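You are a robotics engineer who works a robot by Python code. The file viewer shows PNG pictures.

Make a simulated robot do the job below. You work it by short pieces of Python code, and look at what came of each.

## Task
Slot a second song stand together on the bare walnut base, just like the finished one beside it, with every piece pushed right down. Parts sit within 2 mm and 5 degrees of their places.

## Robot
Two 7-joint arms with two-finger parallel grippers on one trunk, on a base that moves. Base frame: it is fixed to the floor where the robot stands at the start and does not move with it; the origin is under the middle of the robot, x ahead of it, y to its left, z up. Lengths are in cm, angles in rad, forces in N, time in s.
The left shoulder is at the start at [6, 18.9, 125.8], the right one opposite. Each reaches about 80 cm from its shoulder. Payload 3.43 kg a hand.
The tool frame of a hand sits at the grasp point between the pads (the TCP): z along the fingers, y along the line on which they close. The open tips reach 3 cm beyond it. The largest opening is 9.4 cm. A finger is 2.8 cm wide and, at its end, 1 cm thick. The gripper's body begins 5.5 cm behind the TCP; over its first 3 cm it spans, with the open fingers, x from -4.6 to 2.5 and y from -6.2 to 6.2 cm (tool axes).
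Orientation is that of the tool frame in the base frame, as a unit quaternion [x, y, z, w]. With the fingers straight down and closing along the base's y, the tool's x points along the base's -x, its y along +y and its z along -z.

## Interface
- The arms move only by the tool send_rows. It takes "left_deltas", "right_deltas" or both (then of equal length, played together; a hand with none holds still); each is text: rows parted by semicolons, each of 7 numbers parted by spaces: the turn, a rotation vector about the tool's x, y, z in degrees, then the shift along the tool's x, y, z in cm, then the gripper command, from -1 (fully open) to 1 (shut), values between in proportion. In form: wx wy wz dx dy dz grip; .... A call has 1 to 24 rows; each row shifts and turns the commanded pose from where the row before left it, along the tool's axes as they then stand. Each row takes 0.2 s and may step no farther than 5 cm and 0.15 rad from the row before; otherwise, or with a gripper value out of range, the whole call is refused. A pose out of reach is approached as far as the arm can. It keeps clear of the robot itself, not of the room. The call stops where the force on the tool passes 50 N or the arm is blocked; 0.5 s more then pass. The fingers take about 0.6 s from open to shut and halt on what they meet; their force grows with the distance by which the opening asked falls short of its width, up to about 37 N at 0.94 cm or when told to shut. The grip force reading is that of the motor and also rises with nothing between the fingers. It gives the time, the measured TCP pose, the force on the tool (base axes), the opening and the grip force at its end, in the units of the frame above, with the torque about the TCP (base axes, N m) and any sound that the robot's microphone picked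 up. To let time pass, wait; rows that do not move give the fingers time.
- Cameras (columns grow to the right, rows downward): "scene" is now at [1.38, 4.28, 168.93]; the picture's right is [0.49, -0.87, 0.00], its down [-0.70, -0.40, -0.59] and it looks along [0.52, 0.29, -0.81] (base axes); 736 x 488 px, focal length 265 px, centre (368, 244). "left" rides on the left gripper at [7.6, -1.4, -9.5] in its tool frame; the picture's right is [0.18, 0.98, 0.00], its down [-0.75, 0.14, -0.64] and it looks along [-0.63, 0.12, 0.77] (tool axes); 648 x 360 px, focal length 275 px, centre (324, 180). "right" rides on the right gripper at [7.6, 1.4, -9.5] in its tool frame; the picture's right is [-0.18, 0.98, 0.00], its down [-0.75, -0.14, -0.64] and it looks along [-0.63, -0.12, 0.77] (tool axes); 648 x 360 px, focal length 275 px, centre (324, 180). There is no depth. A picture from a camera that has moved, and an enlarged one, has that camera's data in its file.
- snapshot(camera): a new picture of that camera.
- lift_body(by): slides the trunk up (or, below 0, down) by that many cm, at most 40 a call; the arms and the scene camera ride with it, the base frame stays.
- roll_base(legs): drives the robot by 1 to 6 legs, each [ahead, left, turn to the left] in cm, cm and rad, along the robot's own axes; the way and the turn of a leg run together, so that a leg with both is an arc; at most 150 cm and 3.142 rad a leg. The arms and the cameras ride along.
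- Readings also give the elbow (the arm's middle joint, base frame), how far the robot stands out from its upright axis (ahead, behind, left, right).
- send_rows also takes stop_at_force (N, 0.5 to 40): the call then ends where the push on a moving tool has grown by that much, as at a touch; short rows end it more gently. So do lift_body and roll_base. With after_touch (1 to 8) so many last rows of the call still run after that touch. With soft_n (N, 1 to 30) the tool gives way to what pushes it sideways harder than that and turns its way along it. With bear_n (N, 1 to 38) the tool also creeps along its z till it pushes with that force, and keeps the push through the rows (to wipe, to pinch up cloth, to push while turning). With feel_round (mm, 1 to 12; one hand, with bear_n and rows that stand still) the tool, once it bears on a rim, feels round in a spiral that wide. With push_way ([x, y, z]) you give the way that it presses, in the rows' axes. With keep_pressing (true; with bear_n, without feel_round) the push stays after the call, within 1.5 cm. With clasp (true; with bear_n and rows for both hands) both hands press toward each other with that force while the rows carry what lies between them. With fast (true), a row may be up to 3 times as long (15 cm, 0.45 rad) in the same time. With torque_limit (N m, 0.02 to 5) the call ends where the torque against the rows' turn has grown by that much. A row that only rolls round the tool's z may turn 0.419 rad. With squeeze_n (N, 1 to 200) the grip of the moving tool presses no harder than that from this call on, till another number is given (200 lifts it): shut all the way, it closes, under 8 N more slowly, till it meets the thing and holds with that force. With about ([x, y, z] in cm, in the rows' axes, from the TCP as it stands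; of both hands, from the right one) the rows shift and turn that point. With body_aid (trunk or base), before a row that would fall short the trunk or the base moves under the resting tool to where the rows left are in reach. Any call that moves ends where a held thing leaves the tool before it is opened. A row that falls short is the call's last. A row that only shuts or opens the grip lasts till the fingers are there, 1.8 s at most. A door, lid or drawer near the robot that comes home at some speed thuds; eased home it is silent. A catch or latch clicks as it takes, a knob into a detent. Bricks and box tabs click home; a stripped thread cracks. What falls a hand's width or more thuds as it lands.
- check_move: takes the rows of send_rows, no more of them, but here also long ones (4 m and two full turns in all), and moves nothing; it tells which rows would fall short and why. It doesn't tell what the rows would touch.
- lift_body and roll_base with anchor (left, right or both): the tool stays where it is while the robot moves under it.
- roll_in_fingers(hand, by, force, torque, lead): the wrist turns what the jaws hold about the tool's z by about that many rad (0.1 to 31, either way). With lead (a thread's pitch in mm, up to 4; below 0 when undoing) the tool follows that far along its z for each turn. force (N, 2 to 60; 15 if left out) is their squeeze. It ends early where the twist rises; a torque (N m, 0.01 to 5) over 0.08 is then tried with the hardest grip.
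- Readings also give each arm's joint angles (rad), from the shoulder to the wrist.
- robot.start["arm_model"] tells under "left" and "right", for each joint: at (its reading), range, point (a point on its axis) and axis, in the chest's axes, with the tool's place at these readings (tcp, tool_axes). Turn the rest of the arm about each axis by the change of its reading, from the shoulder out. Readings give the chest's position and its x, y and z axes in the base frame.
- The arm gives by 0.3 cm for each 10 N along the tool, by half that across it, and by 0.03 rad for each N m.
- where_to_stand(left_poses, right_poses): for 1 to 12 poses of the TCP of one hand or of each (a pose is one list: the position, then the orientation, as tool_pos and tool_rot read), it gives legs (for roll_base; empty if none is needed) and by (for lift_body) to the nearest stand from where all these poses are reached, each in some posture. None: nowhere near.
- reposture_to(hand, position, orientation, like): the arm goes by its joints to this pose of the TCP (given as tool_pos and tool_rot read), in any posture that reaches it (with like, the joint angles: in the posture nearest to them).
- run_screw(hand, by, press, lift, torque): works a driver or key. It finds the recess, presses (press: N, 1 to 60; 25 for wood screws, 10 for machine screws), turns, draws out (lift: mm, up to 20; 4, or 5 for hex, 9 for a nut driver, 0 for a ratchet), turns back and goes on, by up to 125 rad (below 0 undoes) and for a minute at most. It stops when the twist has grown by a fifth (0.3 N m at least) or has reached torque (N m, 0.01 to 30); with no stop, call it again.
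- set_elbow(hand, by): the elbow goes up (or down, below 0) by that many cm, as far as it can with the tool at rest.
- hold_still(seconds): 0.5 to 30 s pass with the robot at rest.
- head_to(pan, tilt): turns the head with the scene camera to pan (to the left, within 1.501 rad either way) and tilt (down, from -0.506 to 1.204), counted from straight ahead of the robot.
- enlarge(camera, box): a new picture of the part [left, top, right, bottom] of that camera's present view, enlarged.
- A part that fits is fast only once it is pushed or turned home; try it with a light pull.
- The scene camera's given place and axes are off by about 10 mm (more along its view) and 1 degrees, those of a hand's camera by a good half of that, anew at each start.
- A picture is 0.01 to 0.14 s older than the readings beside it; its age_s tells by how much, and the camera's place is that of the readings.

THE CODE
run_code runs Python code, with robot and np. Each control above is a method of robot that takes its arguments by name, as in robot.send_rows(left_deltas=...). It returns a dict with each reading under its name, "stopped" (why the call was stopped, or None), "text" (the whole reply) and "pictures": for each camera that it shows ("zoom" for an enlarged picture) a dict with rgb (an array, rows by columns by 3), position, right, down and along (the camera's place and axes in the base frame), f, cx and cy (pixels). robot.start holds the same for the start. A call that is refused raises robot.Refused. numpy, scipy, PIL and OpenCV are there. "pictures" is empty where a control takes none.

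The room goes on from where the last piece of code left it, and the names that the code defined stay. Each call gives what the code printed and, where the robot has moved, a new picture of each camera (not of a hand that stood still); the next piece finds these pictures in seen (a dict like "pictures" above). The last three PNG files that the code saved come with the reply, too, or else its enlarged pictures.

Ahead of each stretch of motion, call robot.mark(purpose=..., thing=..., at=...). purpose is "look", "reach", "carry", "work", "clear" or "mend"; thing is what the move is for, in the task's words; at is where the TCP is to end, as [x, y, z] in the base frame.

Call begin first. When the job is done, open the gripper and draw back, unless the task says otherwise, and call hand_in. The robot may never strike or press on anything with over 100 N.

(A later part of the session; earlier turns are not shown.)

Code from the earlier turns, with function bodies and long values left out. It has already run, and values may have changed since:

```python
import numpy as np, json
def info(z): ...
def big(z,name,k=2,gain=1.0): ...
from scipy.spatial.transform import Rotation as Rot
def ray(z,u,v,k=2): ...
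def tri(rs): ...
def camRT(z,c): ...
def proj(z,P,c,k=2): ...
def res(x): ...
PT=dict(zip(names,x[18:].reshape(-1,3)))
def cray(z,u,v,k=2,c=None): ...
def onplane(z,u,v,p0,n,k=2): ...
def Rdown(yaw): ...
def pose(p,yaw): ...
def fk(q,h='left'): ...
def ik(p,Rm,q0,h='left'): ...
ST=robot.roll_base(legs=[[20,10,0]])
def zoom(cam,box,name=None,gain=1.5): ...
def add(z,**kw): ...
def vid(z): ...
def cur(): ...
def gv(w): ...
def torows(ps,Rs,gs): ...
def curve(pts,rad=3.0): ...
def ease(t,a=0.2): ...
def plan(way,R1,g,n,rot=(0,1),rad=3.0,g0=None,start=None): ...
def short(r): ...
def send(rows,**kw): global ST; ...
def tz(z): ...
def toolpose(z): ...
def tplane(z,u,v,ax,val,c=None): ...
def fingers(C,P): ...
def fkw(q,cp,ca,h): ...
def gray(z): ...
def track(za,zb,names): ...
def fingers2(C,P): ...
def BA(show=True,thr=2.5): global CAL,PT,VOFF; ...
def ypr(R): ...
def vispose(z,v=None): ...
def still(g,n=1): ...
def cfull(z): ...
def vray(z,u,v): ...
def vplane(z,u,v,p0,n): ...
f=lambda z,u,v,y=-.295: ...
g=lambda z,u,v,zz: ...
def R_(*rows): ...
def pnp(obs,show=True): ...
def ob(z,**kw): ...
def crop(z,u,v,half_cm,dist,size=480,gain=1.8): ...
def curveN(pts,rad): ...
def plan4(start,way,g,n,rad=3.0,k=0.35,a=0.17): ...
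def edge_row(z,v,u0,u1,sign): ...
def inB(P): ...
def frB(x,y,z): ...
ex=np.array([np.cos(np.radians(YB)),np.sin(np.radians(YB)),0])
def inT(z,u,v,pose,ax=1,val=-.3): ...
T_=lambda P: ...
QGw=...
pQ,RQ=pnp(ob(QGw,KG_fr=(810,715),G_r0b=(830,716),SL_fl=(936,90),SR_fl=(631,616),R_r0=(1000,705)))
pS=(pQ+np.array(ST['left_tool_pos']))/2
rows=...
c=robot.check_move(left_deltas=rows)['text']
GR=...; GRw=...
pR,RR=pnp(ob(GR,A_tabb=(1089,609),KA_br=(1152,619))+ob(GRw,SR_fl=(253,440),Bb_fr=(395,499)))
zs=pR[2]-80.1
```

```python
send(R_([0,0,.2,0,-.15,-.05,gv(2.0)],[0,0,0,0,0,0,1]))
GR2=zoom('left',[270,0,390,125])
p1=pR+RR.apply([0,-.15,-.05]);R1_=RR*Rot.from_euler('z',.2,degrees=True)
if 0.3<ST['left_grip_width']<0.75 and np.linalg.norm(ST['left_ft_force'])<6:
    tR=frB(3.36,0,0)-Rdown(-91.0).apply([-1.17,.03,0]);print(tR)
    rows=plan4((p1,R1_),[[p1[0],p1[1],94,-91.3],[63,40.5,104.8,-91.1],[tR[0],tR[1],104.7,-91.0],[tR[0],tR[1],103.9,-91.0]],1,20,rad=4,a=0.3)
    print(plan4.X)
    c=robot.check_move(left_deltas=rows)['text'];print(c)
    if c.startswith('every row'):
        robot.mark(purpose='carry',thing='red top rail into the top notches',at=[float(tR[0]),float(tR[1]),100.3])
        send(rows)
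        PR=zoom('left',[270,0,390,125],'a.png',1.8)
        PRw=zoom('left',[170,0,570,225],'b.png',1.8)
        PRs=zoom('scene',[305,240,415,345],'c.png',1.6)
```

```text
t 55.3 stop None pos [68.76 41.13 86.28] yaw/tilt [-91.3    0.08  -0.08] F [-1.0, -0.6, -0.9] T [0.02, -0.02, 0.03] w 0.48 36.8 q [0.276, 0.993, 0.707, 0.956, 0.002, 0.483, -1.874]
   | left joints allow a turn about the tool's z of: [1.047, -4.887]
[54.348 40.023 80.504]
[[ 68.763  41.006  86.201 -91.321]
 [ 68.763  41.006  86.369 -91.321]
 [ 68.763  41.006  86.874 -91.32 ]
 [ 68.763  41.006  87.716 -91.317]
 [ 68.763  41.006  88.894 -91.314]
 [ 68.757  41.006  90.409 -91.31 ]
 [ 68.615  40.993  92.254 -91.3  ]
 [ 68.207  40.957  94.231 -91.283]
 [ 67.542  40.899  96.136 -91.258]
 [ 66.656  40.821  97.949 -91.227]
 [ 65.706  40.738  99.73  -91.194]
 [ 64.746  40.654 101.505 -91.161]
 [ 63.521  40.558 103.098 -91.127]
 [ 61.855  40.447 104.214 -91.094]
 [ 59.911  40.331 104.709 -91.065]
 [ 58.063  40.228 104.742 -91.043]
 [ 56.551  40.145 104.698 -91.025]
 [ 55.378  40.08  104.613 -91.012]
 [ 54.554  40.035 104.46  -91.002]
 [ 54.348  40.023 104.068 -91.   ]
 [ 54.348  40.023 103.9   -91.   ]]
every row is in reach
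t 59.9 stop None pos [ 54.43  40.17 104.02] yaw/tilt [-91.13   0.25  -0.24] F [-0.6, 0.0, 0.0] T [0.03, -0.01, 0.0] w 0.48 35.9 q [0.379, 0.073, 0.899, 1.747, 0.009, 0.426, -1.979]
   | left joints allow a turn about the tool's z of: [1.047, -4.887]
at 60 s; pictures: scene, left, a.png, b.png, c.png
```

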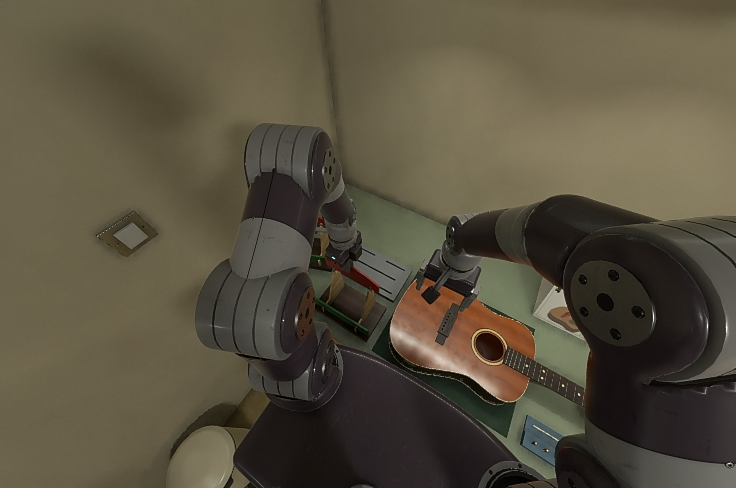

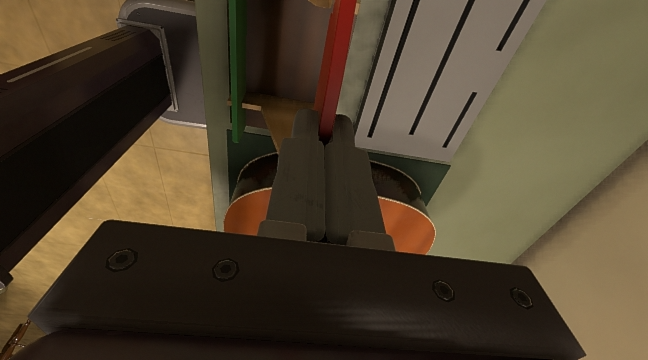

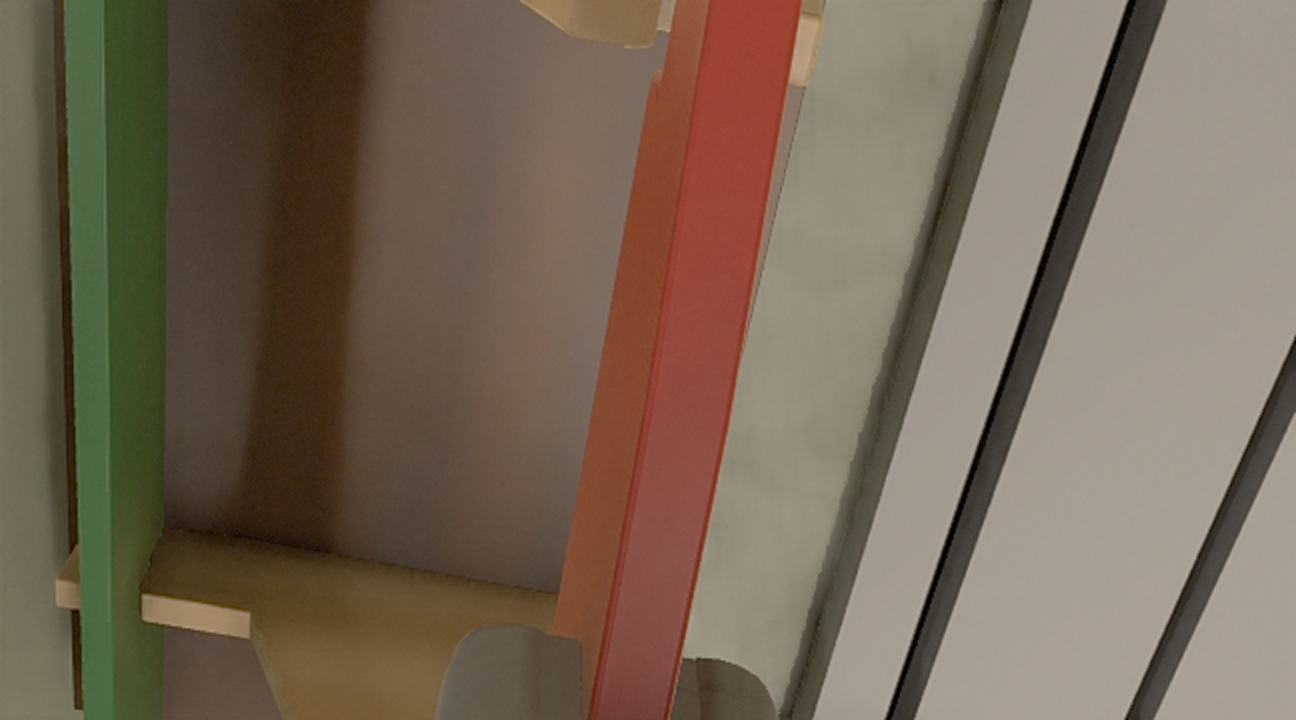

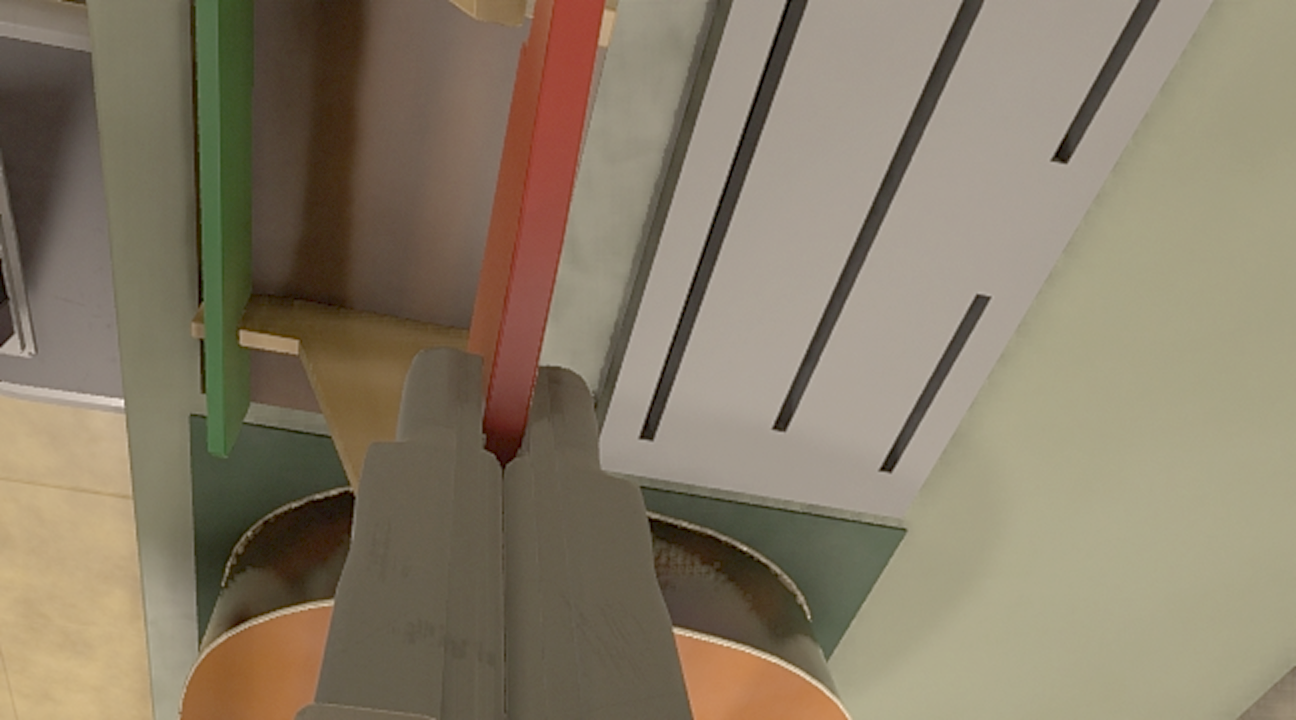

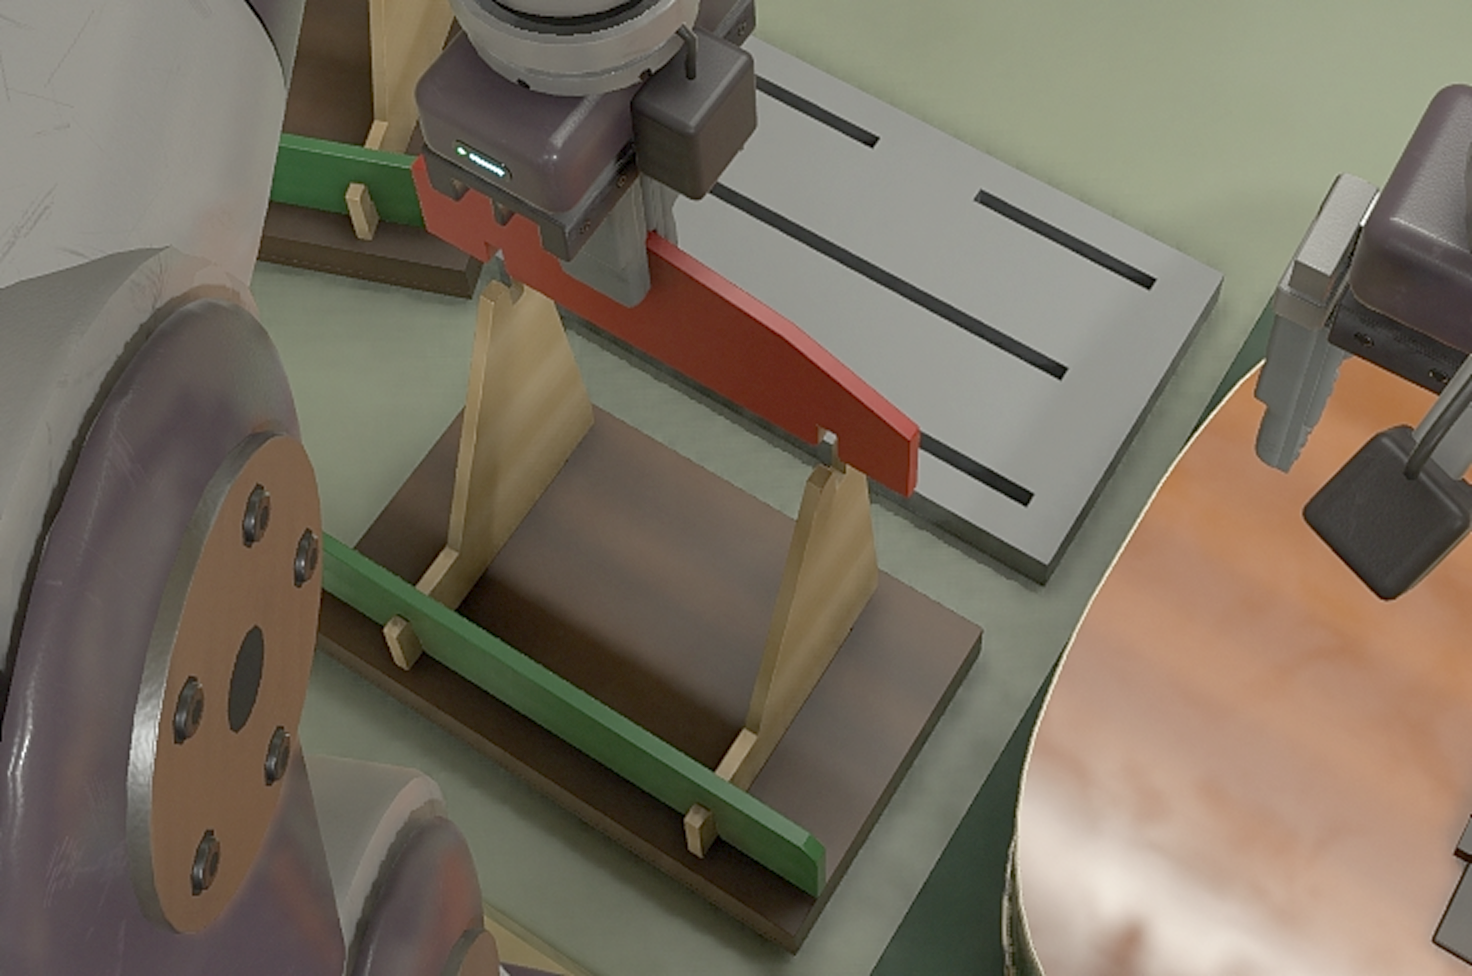

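```python
pP,RP=pnp(ob(PRw,A_tabb=(1050,160),KA_br=(1068,163),Bs_tabf=(975,294),KB_bl=(992,297),Bs_tabb=(877,470),KG_fr=(639,438),G_r0b=(655,441),K_fr=(904,520),B_nr=(202,392),SR_nl=(257,296)))
pnp(ob(PRs,B_fr=(983,631),B_nr=(797,936),K_nr=(1048,567),K_fr=(1225,277),KG_fr=(1028,507),G_r0b=(1036,495),Bs_tabb=(1150,290),Bs_tabf=(973,199),KB_bl=(981,189),A_tabb=(872,148),SL_fr=(566,461),SR_fr=(852,630)))
PRs2=zoom('scene',[325,255,385,300],'a.png',1.9)
PR2=zoom('left',[295,0,385,50],'b.png',1.9)
PRr=zoom('right',[470,0,648,100],'c.png',1.9)
```

```text
pnp res [ 0.1  0.8 -0.8  0.6  1.5 -0.1  0.1 -0.7  2.   0.2  0.4  0.5 -2.6  0.2 -3.3 -2.3 -1.4  1.7  7.6 -2.4]
  tool [ 54.429  40.26  103.945] [-91.09   0.19  -0.31]
pnp res [ 0.5 -0.8 -2.2  1.6  0.  -1.  -0.8 -1.1 -0.5 -0.6 -0.3 -0.1 -0.4  0.3  0.7  1.6 -0.2  0.3  1.4  1.4  1.   0.   0.6 -1. ]
at 60 s; pictures: a.png, b.png, c.png
```

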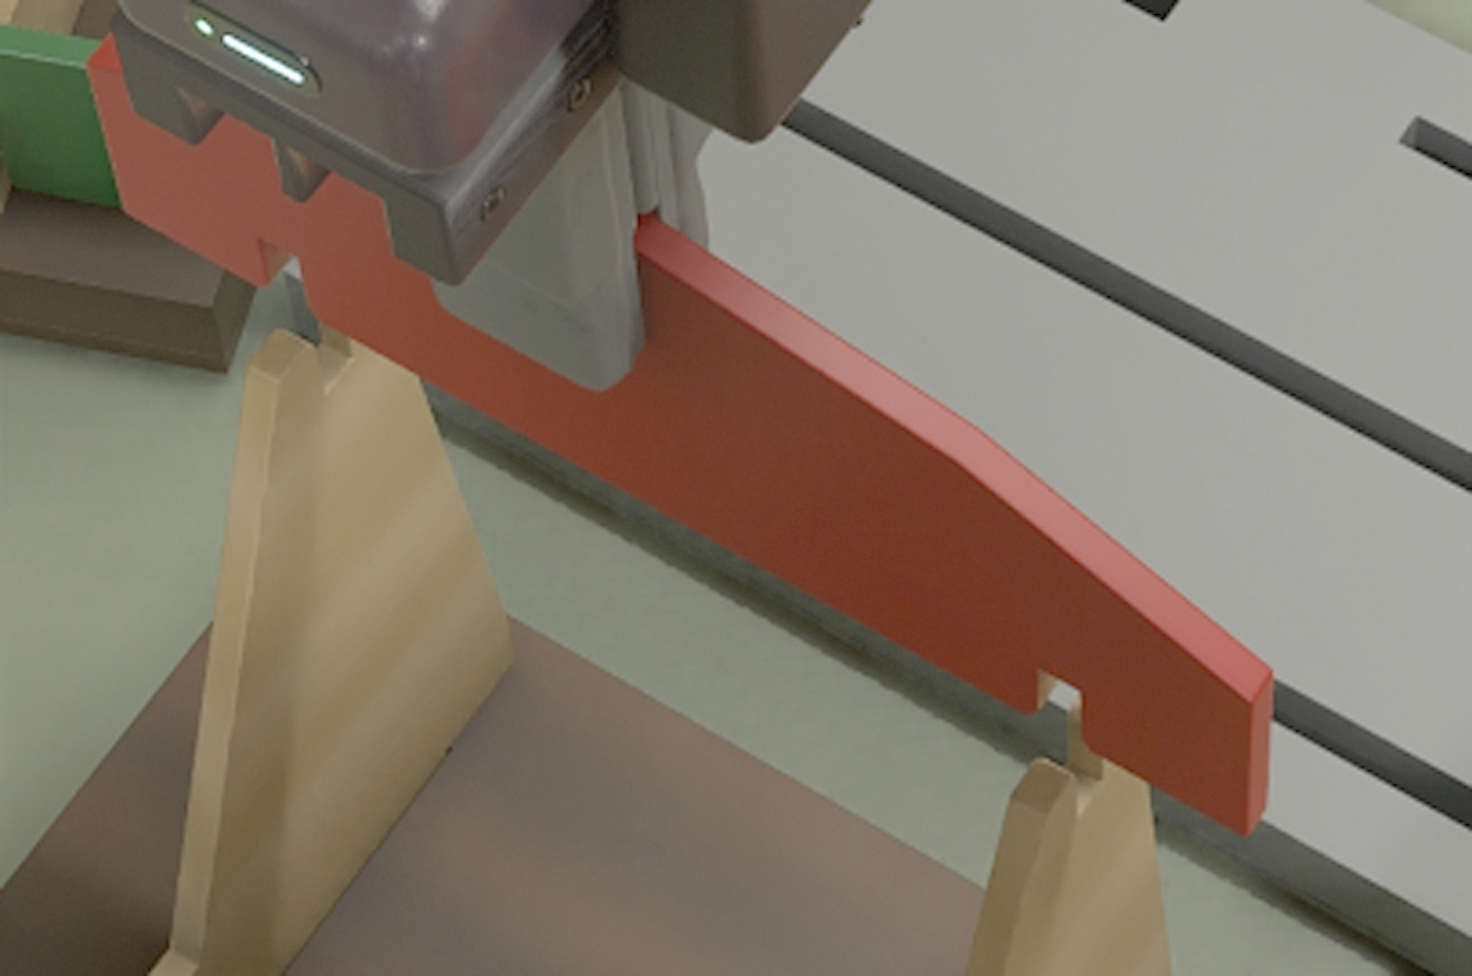

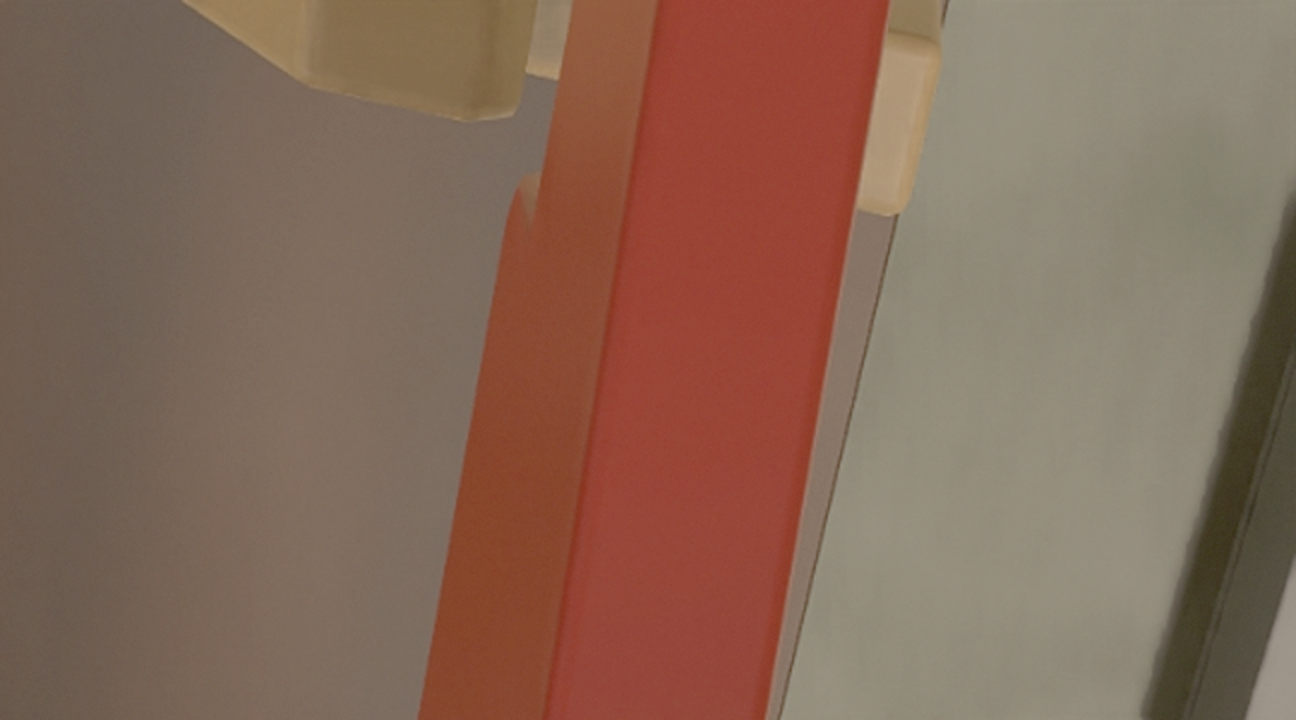

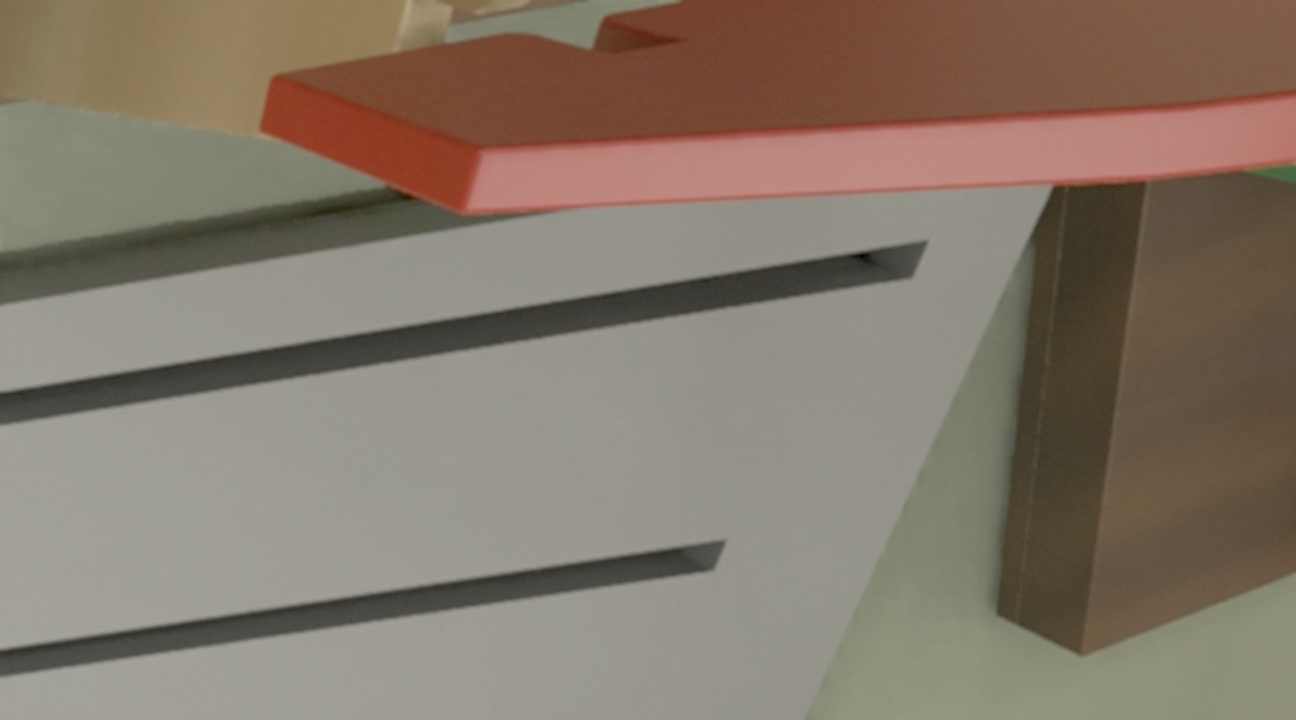

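```python
P_=(pP,RP);T_=lambda P: RP.inv().apply(P-pP)
zA=T_(frB(3.35,6.5,14.98));zB=T_(frB(3.35,-6.5,14.98));print('model',zA,zB);zt=zA[2]
print('A top (hand): front-right',tplane(PR2,307,87,2,zt),'back-right',tplane(PR2,903,217,2,zt),'back-left',tplane(PR2,941,40,2,zt),'notch wall',tplane(PR2,516,115,2,zt+.22),'notch floor',tplane(PR2,526,73,2,zt+1.56))
print('rail (hand): notch right edge',tplane(PR2,524,178,2,7.65),tplane(PR2,532,228,2,6.45),'bottom',tplane(PR2,506,215,2,7.87),tplane(PR2,418,716,2,7.87),tplane(PR,553,630,2,7.87))
for n,u,v in [('l0',122,211),('l1',88,68),('nL_l',258,235),('nL_r',298,256),('nR_l',1038,668),('nR_r',1081,691),('r0',1247,837),('r1',1251,703)]: print(n,inT(PRs2,u,v,P_,1,-.275))
for n,u,v,dz in [('A fl',248,367,0),('A fr',281,381,0),('A nf',327,394,1.56),('A nb',355,356,1.56),('B fl',1009,797,0),('B fr',1047,815,0),('B nf',1080,819,1.56),('B nb',1104,779,1.56)]: print(n,inT(PRs2,u,v,P_,2,(zA if n[0]=='A' else zB)[2]+dz))
```

```text
model [ 5.139 -0.007  8.433] [-7.861 -0.048  8.505]
A top (hand): front-right [ 4.859 -1.08   8.433] back-right [4.86  1.263 8.433] back-left [5.449 1.252 8.433] notch wall [ 4.887 -0.268  8.653] notch floor [ 4.866 -0.186  9.993]
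rail (hand): notch right edge [ 4.829 -0.253  7.65 ] [ 4.858 -0.264  6.45 ] bottom [ 4.668 -0.282  7.87 ] [ 2.884 -0.283  7.87 ] [-0.895 -0.287  7.87 ]
l0 [ 8.272 -0.275  7.877]
l1 [ 8.202 -0.275  4.026]
nL_l [ 5.577 -0.275  6.261]
nL_r [ 4.871 -0.275  6.228]
nR_l [-7.441 -0.275  6.345]
nR_r [-8.121 -0.275  6.324]
r0 [-10.743  -0.275   7.925]
r1 [-10.717  -0.275   4.016]
A fl [ 5.394 -1.205  8.433]
A fr [ 4.849 -1.144  8.433]
A nf [ 4.834 -0.33   9.993]
A nb [4.86  0.408 9.993]
B fl [-7.529 -1.215  8.505]
B fr [-8.114 -1.173  8.505]
B nf [-8.129 -0.346 10.065]
B nb [-8.096  0.353 10.065]
at 60 s; pictures: none, as the robot has not moved
```

```python
robot.mark(purpose='work',thing='push the red top rail right down into the top notches',at=[54.43,40.2,100.25])
rows=R_([0,0,.2,-.045,.02,.15,1],[0,0,0,0,0,.25,1],*[[0,0,0,0,0,.3,1]]*9,[0,0,0,0,0,.25,1],[0,0,0,0,0,.2,1],*[[0,0,0,0,0,.15,1]]*5)
c=robot.check_move(left_deltas=rows)['text'];print(c)
if c.startswith('every row'):
    send(rows,stop_at_force=14)
    QRw=zoom('left',[170,0,570,225],'b.png',1.8)
    QRs=zoom('scene',[305,240,415,345],'c.png',1.6)
    QRs2=zoom('scene',[325,255,385,300],'a.png',1.9)
```

```text
every row is in reach
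t 63.7 stop None pos [ 54.45  40.13 100.22] yaw/tilt [-91.13   0.08  -0.08] F [-0.8, -1.0, 11.2] T [0.04, -0.01, 0.01] w 0.48 37.0 q [0.377, 0.178, 0.951, 1.689, 0.002, 0.325, -1.97]
   | left joints allow a turn about the tool's z of: [1.047, -4.887]
at 64 s; pictures: scene, left, b.png, c.png, a.png
```

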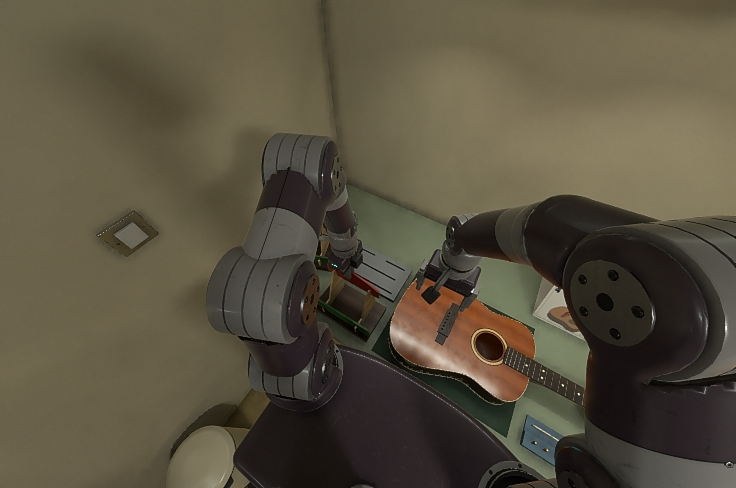

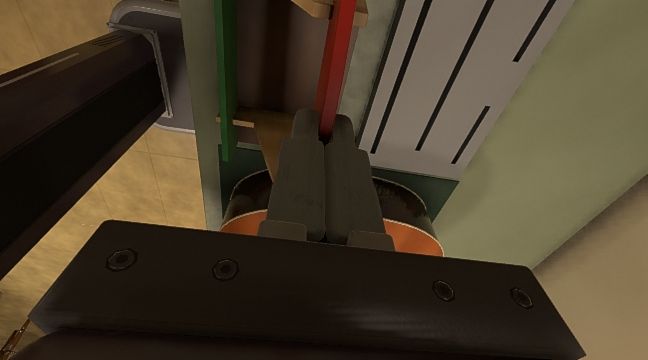

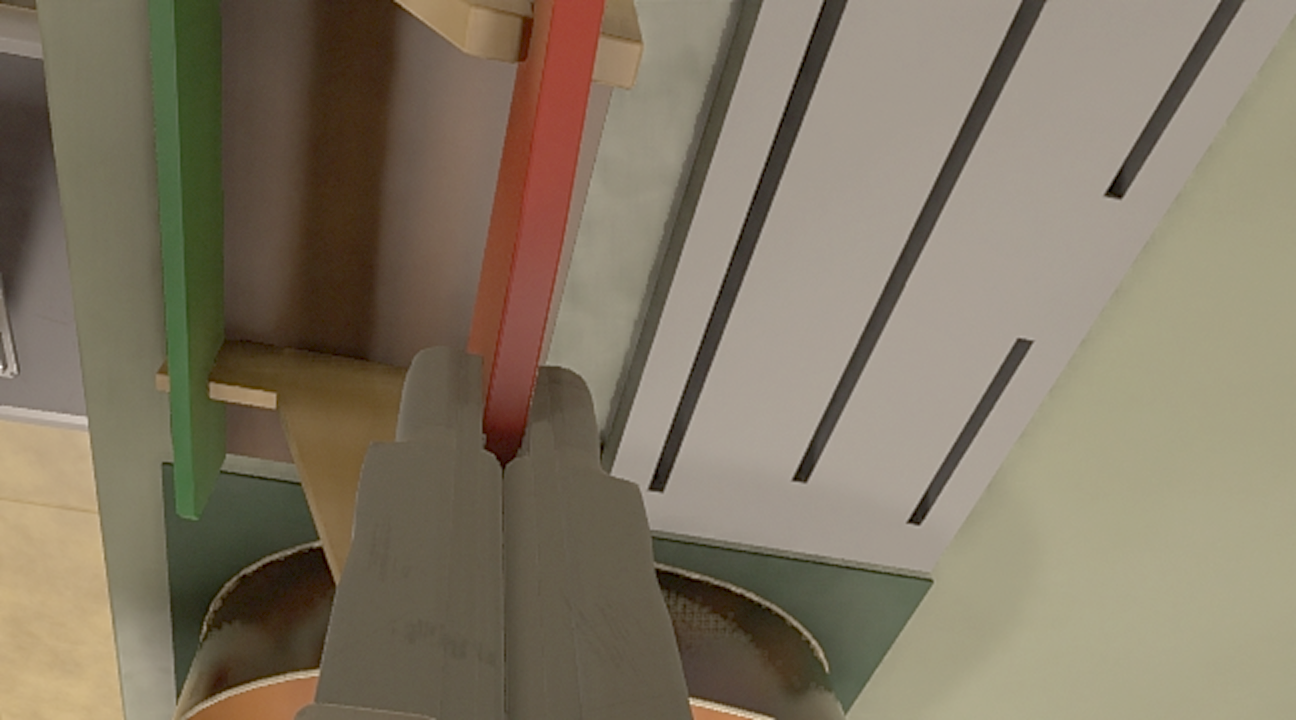

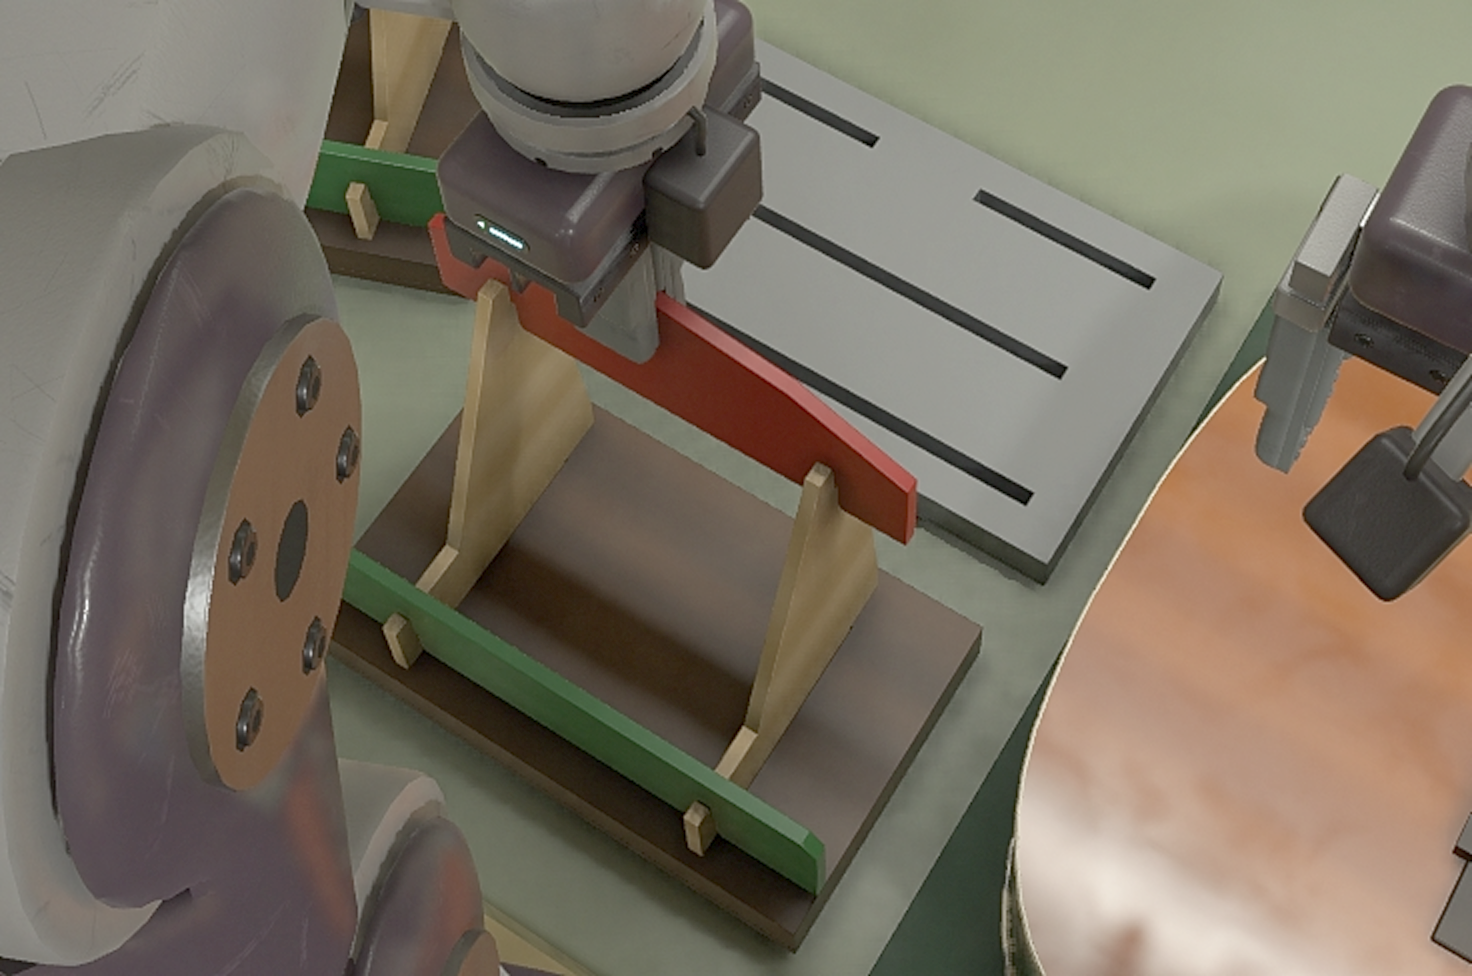

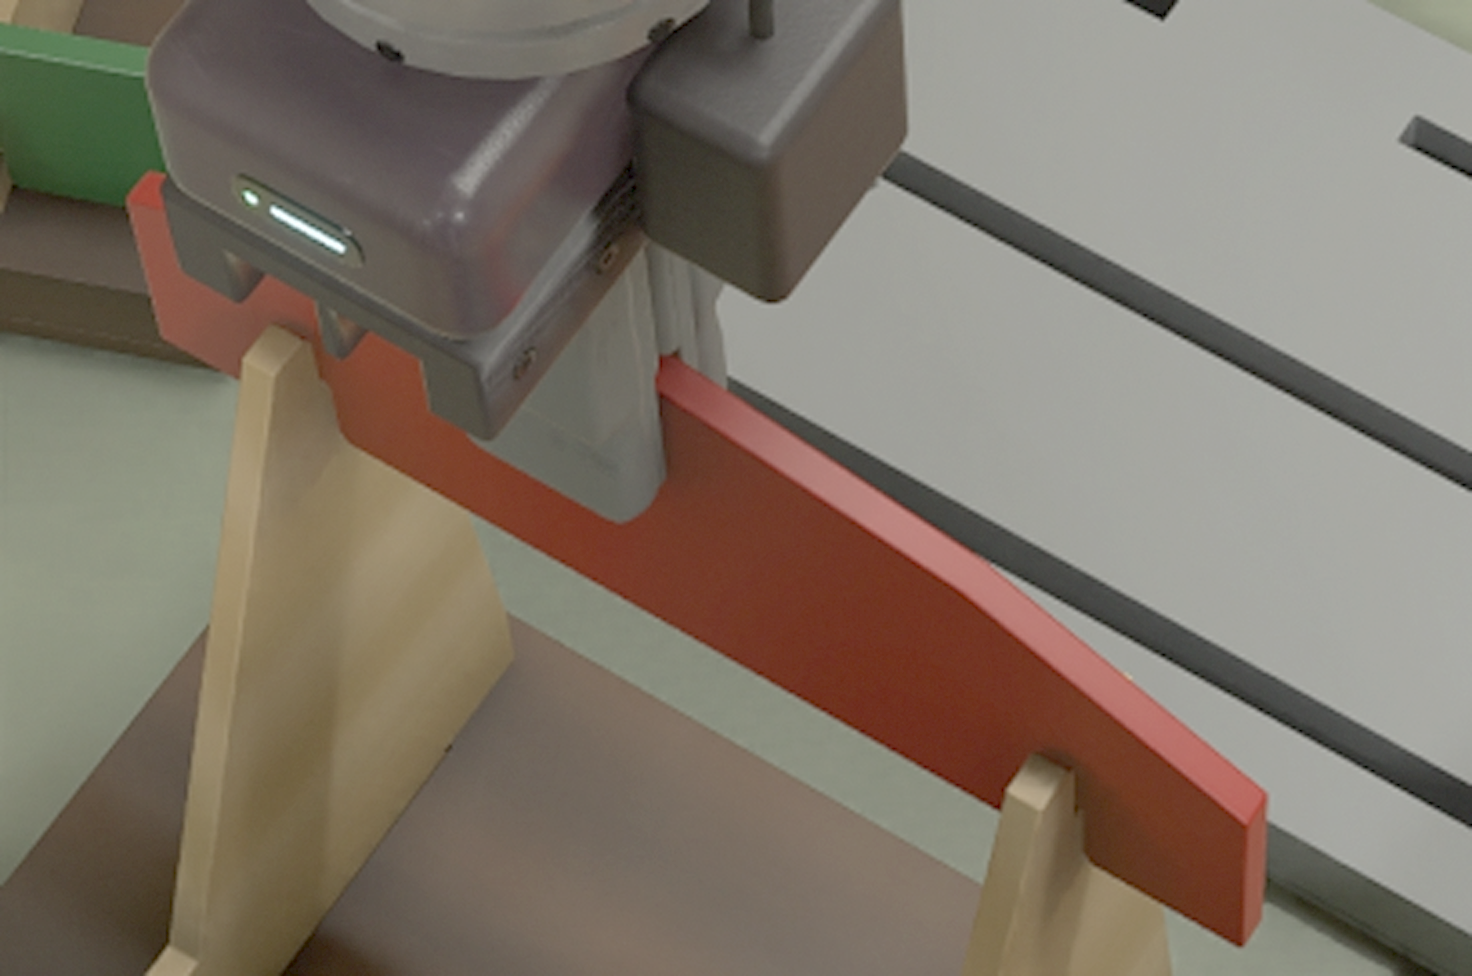

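```python
pQ,RQ=pnp(ob(QRw,A_tabb=(1103,196),KA_br=(1122,199),Bs_tabf=(1016,338),KB_bl=(1035,341),Bs_tabb=(905,522),KG_fr=(647,490),G_r0b=(664,492)))
p0,R0=cur()
rows=R_([0,0,0,0,0,-.3,1],[0,0,0,0,0,0,gv(3.5)])+'; '+plan([[p0[0],p0[1],108],[43,43,110]],R0,-1,12,rad=3,g0=gv(3.5),start=(p0,R0))
c=robot.check_move(left_deltas=rows)['text'];print(c)
if c.startswith('every row'):
    robot.mark(purpose='clear',thing='finished second song stand',at=[43,43,110])
    send(rows)
    EL=zoom('left',[330,0,648,200],'a.png',1.8)
    ES=zoom('scene',[305,250,400,345],'b.png',1.7)
    ER=zoom('right',[420,0,648,125],'c.png',1.8)
```

```text
pnp res [-0.4  0.3 -0.8  0.3  1.3  0.  -0.9 -0.5  1.4  0.2  1.7 -0.6 -1.4  0.2]
  tool [ 54.432  40.205 100.169] [-90.97   0.02  -0.02]
every row is in reach
t 67.1 stop None pos [ 43.04  43.15 109.9 ] yaw/tilt [-91.13   0.25  -0.4 ] F [0.1, -0.5, -0.4] T [0.01, -0.02, 0.03] w 9.38 0.0 q [0.696, -0.101, 0.609, 2.262, 0.007, 0.377, -2.295]
   | left joints allow a turn about the tool's z of: [0.698, -5.236]
at 67 s; pictures: scene, left, a.png, b.png, c.png
```

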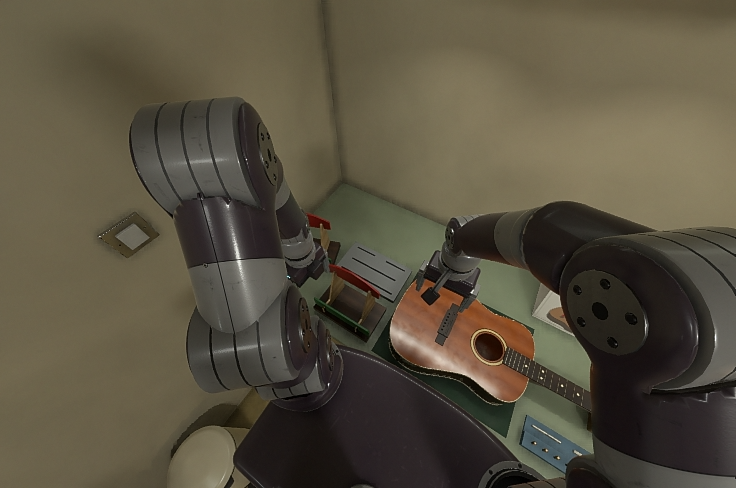

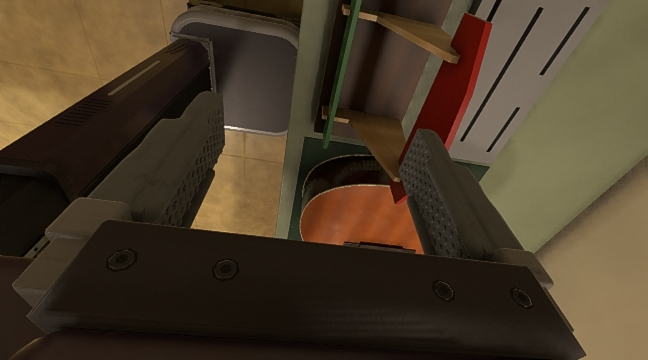

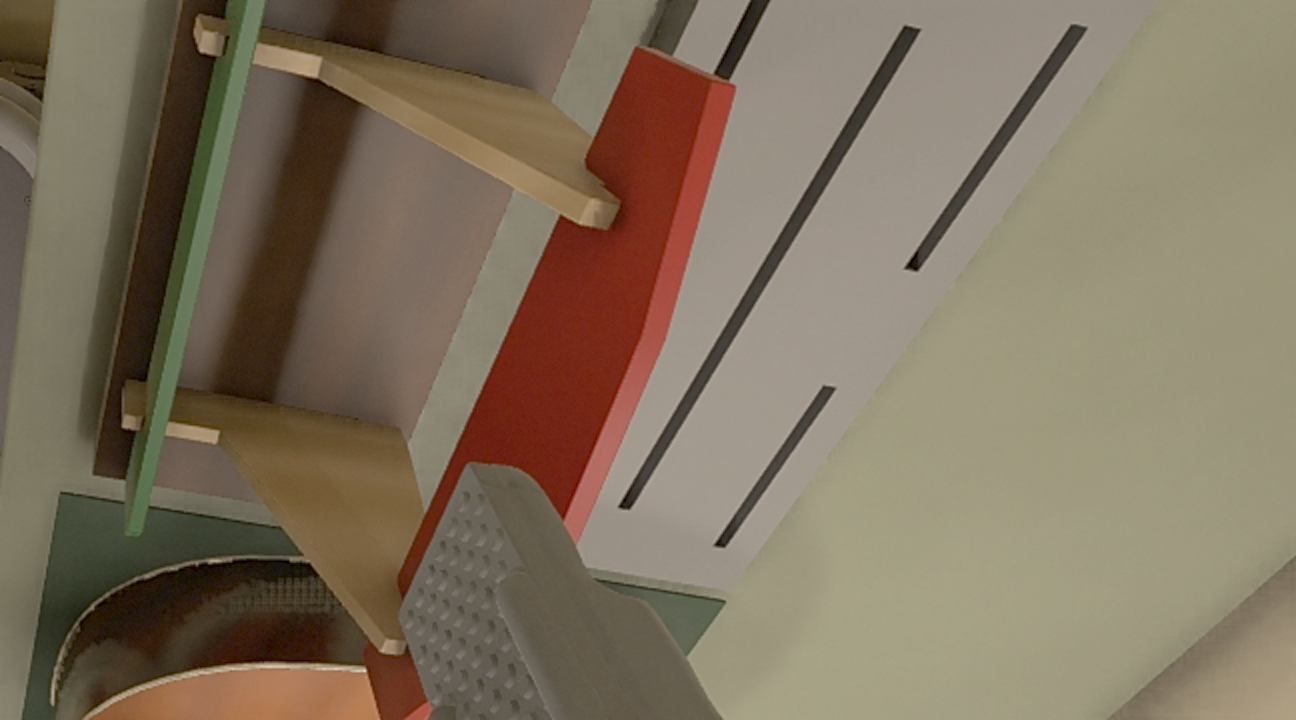

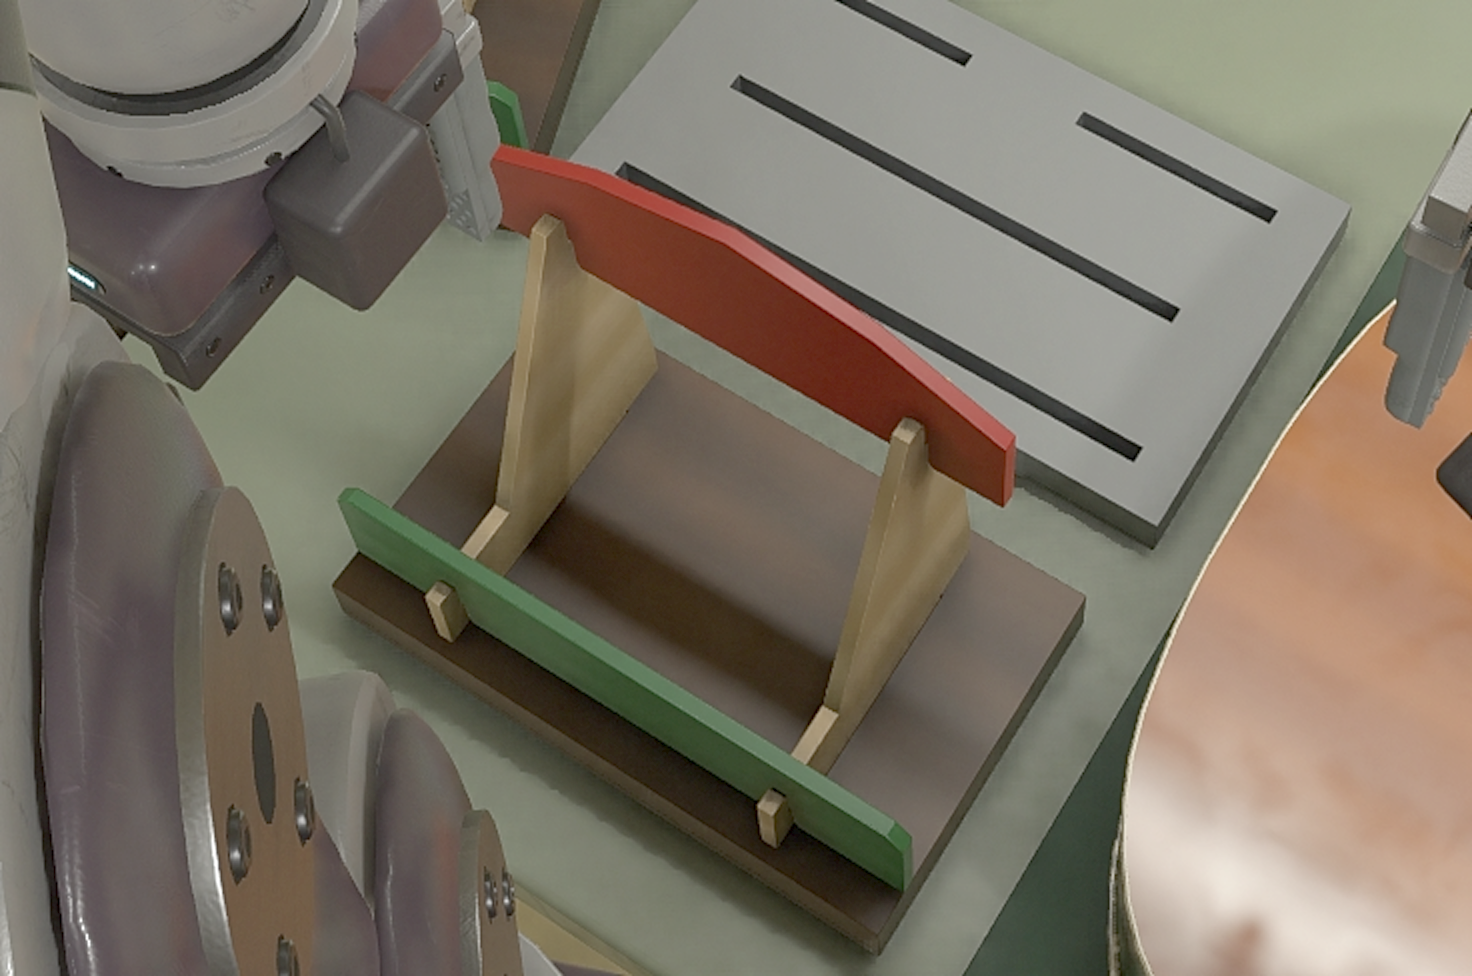

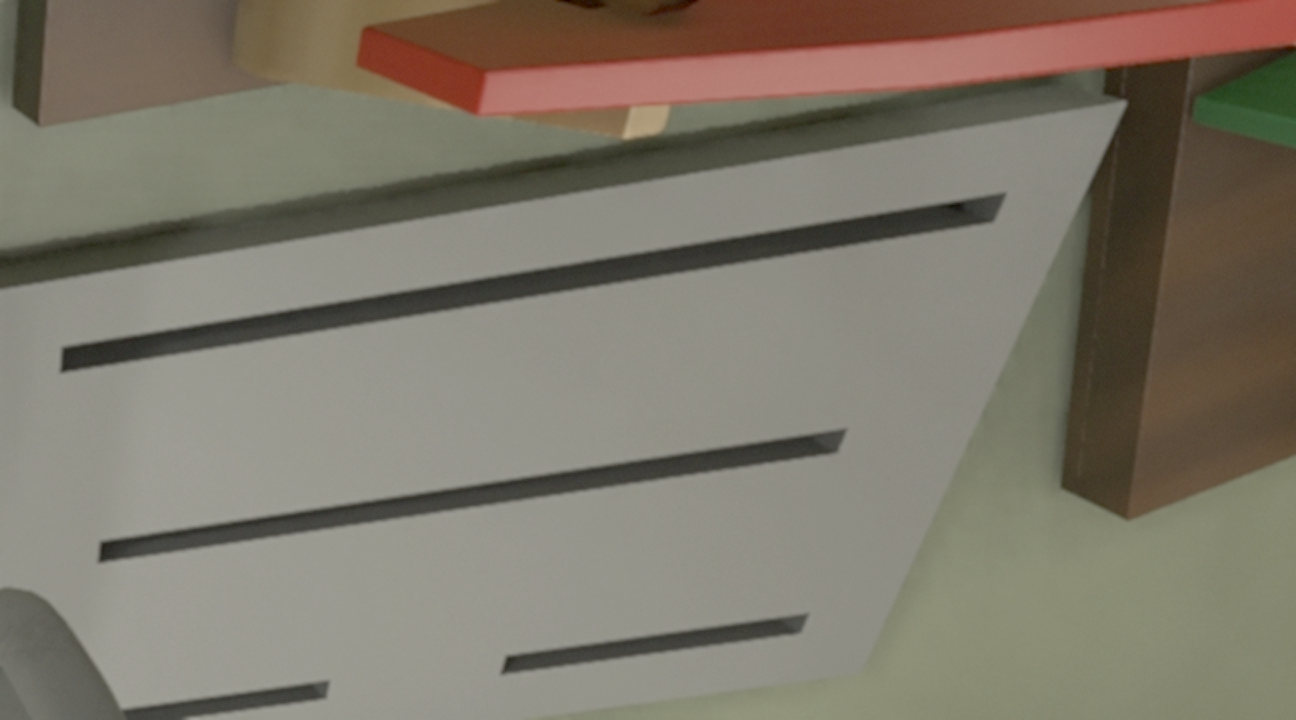

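```python
pnp(ob(ES,B_nl=(331,584),B_nr=(880,935),B_fr=(1086,597),K_nr=(1157,527),K_fr=(1353,209),KG_fr=(1134,461),Bs_tabb=(1270,223),Bs_tabf=(1075,123),A_tabb=(965,66)))
pnp(ob(EL,B_nr=(93,473),A_tabb=(902,268),KA_br=(918,271),A_tabf=(1071,24),KA_bl=(1088,28),Bs_tabf=(822,385),KB_bl=(837,388),Bs_tabb=(713,545),SL_fl=(483,77),SR_fl=(362,420)))
pnp(ob(ER,B_fr=(41,126),K_nl=(1129,100),KG_fl=(1007,192),KG_bl=(994,221),KG_fr=(62,348),G_r0b=(60,373),A_tabb=(505,657),A_tabf=(809,614),F_fr=(1129,520),Bs_tabf=(330,680)))
for n,o in dict(red_l1=[(ES,490,161),(EL,712,80)],red_r1=[(ES,1005,446),(ER,486,69)],red_r0=[(ES,1005,507),(ER,364,26)],A_top=[(ES,531,230),(EL,591,197)],B_top=[(ES,891,435),(EL,384,638)],A_knee=[(ES,496,504),(EL,325,57)],B_knee=[(ES,823,705),(EL,221,430)],green_rt=[(ES,886,837),(EL,124,528)]).items():
    P,e=tri([vray(*a) for a in o]);print(n,inB(P),round(e[0],3))
fx=PT['F_fr']-PT['F_nr'];fy=PT['F_nl']-PT['F_nr'];cF=PT['F_nr']+fx/2+fy/2;fy/=np.linalg.norm(fy);fx=np.array([fy[1],-fy[0],0])
for n in ('FR_r1','FR_r0','F1_topl','F1_kl','F2_kl','FG_rt'): d=PT[n]-cF;print('finished',n,np.array([d@fx,d@fy,d[2]]))
```

```text
pnp res [ 0.4  0.6 -2.   0.1  0.1  0.1  0.2 -0.6 -1.3 -1.9  0.7 -0.3 -0.5 -0.1  1.1  0.7  0.7  1.1]
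pnp res [-0.5  1.6  0.4  1.1 -0.3  0.6  0.6 -0.9 -1.5  0.1  1.   0.1  0.1 -0.8  0.3  0.2  1.1  0.1 -4.9 -1.6]
  tool [ 43.044  43.206 109.801] [-91.06   0.22  -0.39]
pnp res [-2.1 -0.6 -1.9  0.9  0.6  3.1  1.1 -0.   0.5  0.9 -1.  -0.5 -0.4 -1.6  1.6 -1.   0.5 -0.2  0.3 -0.1]
red_l1 [ 3.535  9.432 14.898] 0.085
red_r1 [ 3.158 -9.39  15.821] 0.053
red_r0 [ 3.073 -9.542 12.145] 0.009
A_top [ 2.164  6.824 14.963] 0.052
B_top [ 2.099 -6.204 15.067] 0.016
A_knee [-2.15   6.798  3.102] 0.03
B_knee [-2.182 -6.209  3.178] 0.027
green_rt [ -5.185 -10.416   4.787] 0.069
finished FR_r1 [ 3.132 -9.458 15.86 ]
finished FR_r0 [ 3.184 -9.431 11.903]
finished F1_topl [ 2.193 -6.204 15.079]
finished F1_kl [-2.206 -6.208  3.309]
finished F2_kl [-2.084  6.863  3.174]
finished FG_rt [ -5.046 -10.359   4.798]
at 67 s; pictures: none, as the robot has not moved
```

```python
for n,z,u,v in [('l1',EL,712,80),('l0',EL,638,46),('r0',EL,363,650),('r0',ES,1005,507),('r1',ES,1005,446),('peak',ES,724,243)]:
    print(n,z['cam'],inB(vplane(z,u,v,frB(3.08,0,0),ex)))
print('left corner expected in head view',proj(ES,frB(3.08,9.5,15.85),cfull(ES)))
for n,u,v in [('green l0',359,551),('green r0',902,893),('green lt',347,497),('green rt',886,837)]: print(n,inB(vplane(ES,u,v,frB(-5.13,0,0),ex)))
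E2=zoom('left',[420,5,510,80],'a.png',1.9)
E3=zoom('scene',[310,288,372,340],'b.png',1.9)
```

```text
l1 left [ 3.08   9.528 15.905]
l0 left [ 3.08   9.527 12.124]
r0 left [ 3.08  -9.18  11.983]
r0 scene [ 3.08  -9.539 12.107]
r1 scene [ 3.08  -9.43  16.128]
peak scene [ 3.08   0.046 18.979]
left corner expected in head view [[476.135 152.021]]
green l0 [-5.13  10.917  0.014]
green r0 [ -5.13  -10.967   0.219]
green lt [-5.13  10.332  5.068]
green rt [ -5.13  -10.435   4.844]
at 67 s; pictures: a.png, b.png
```

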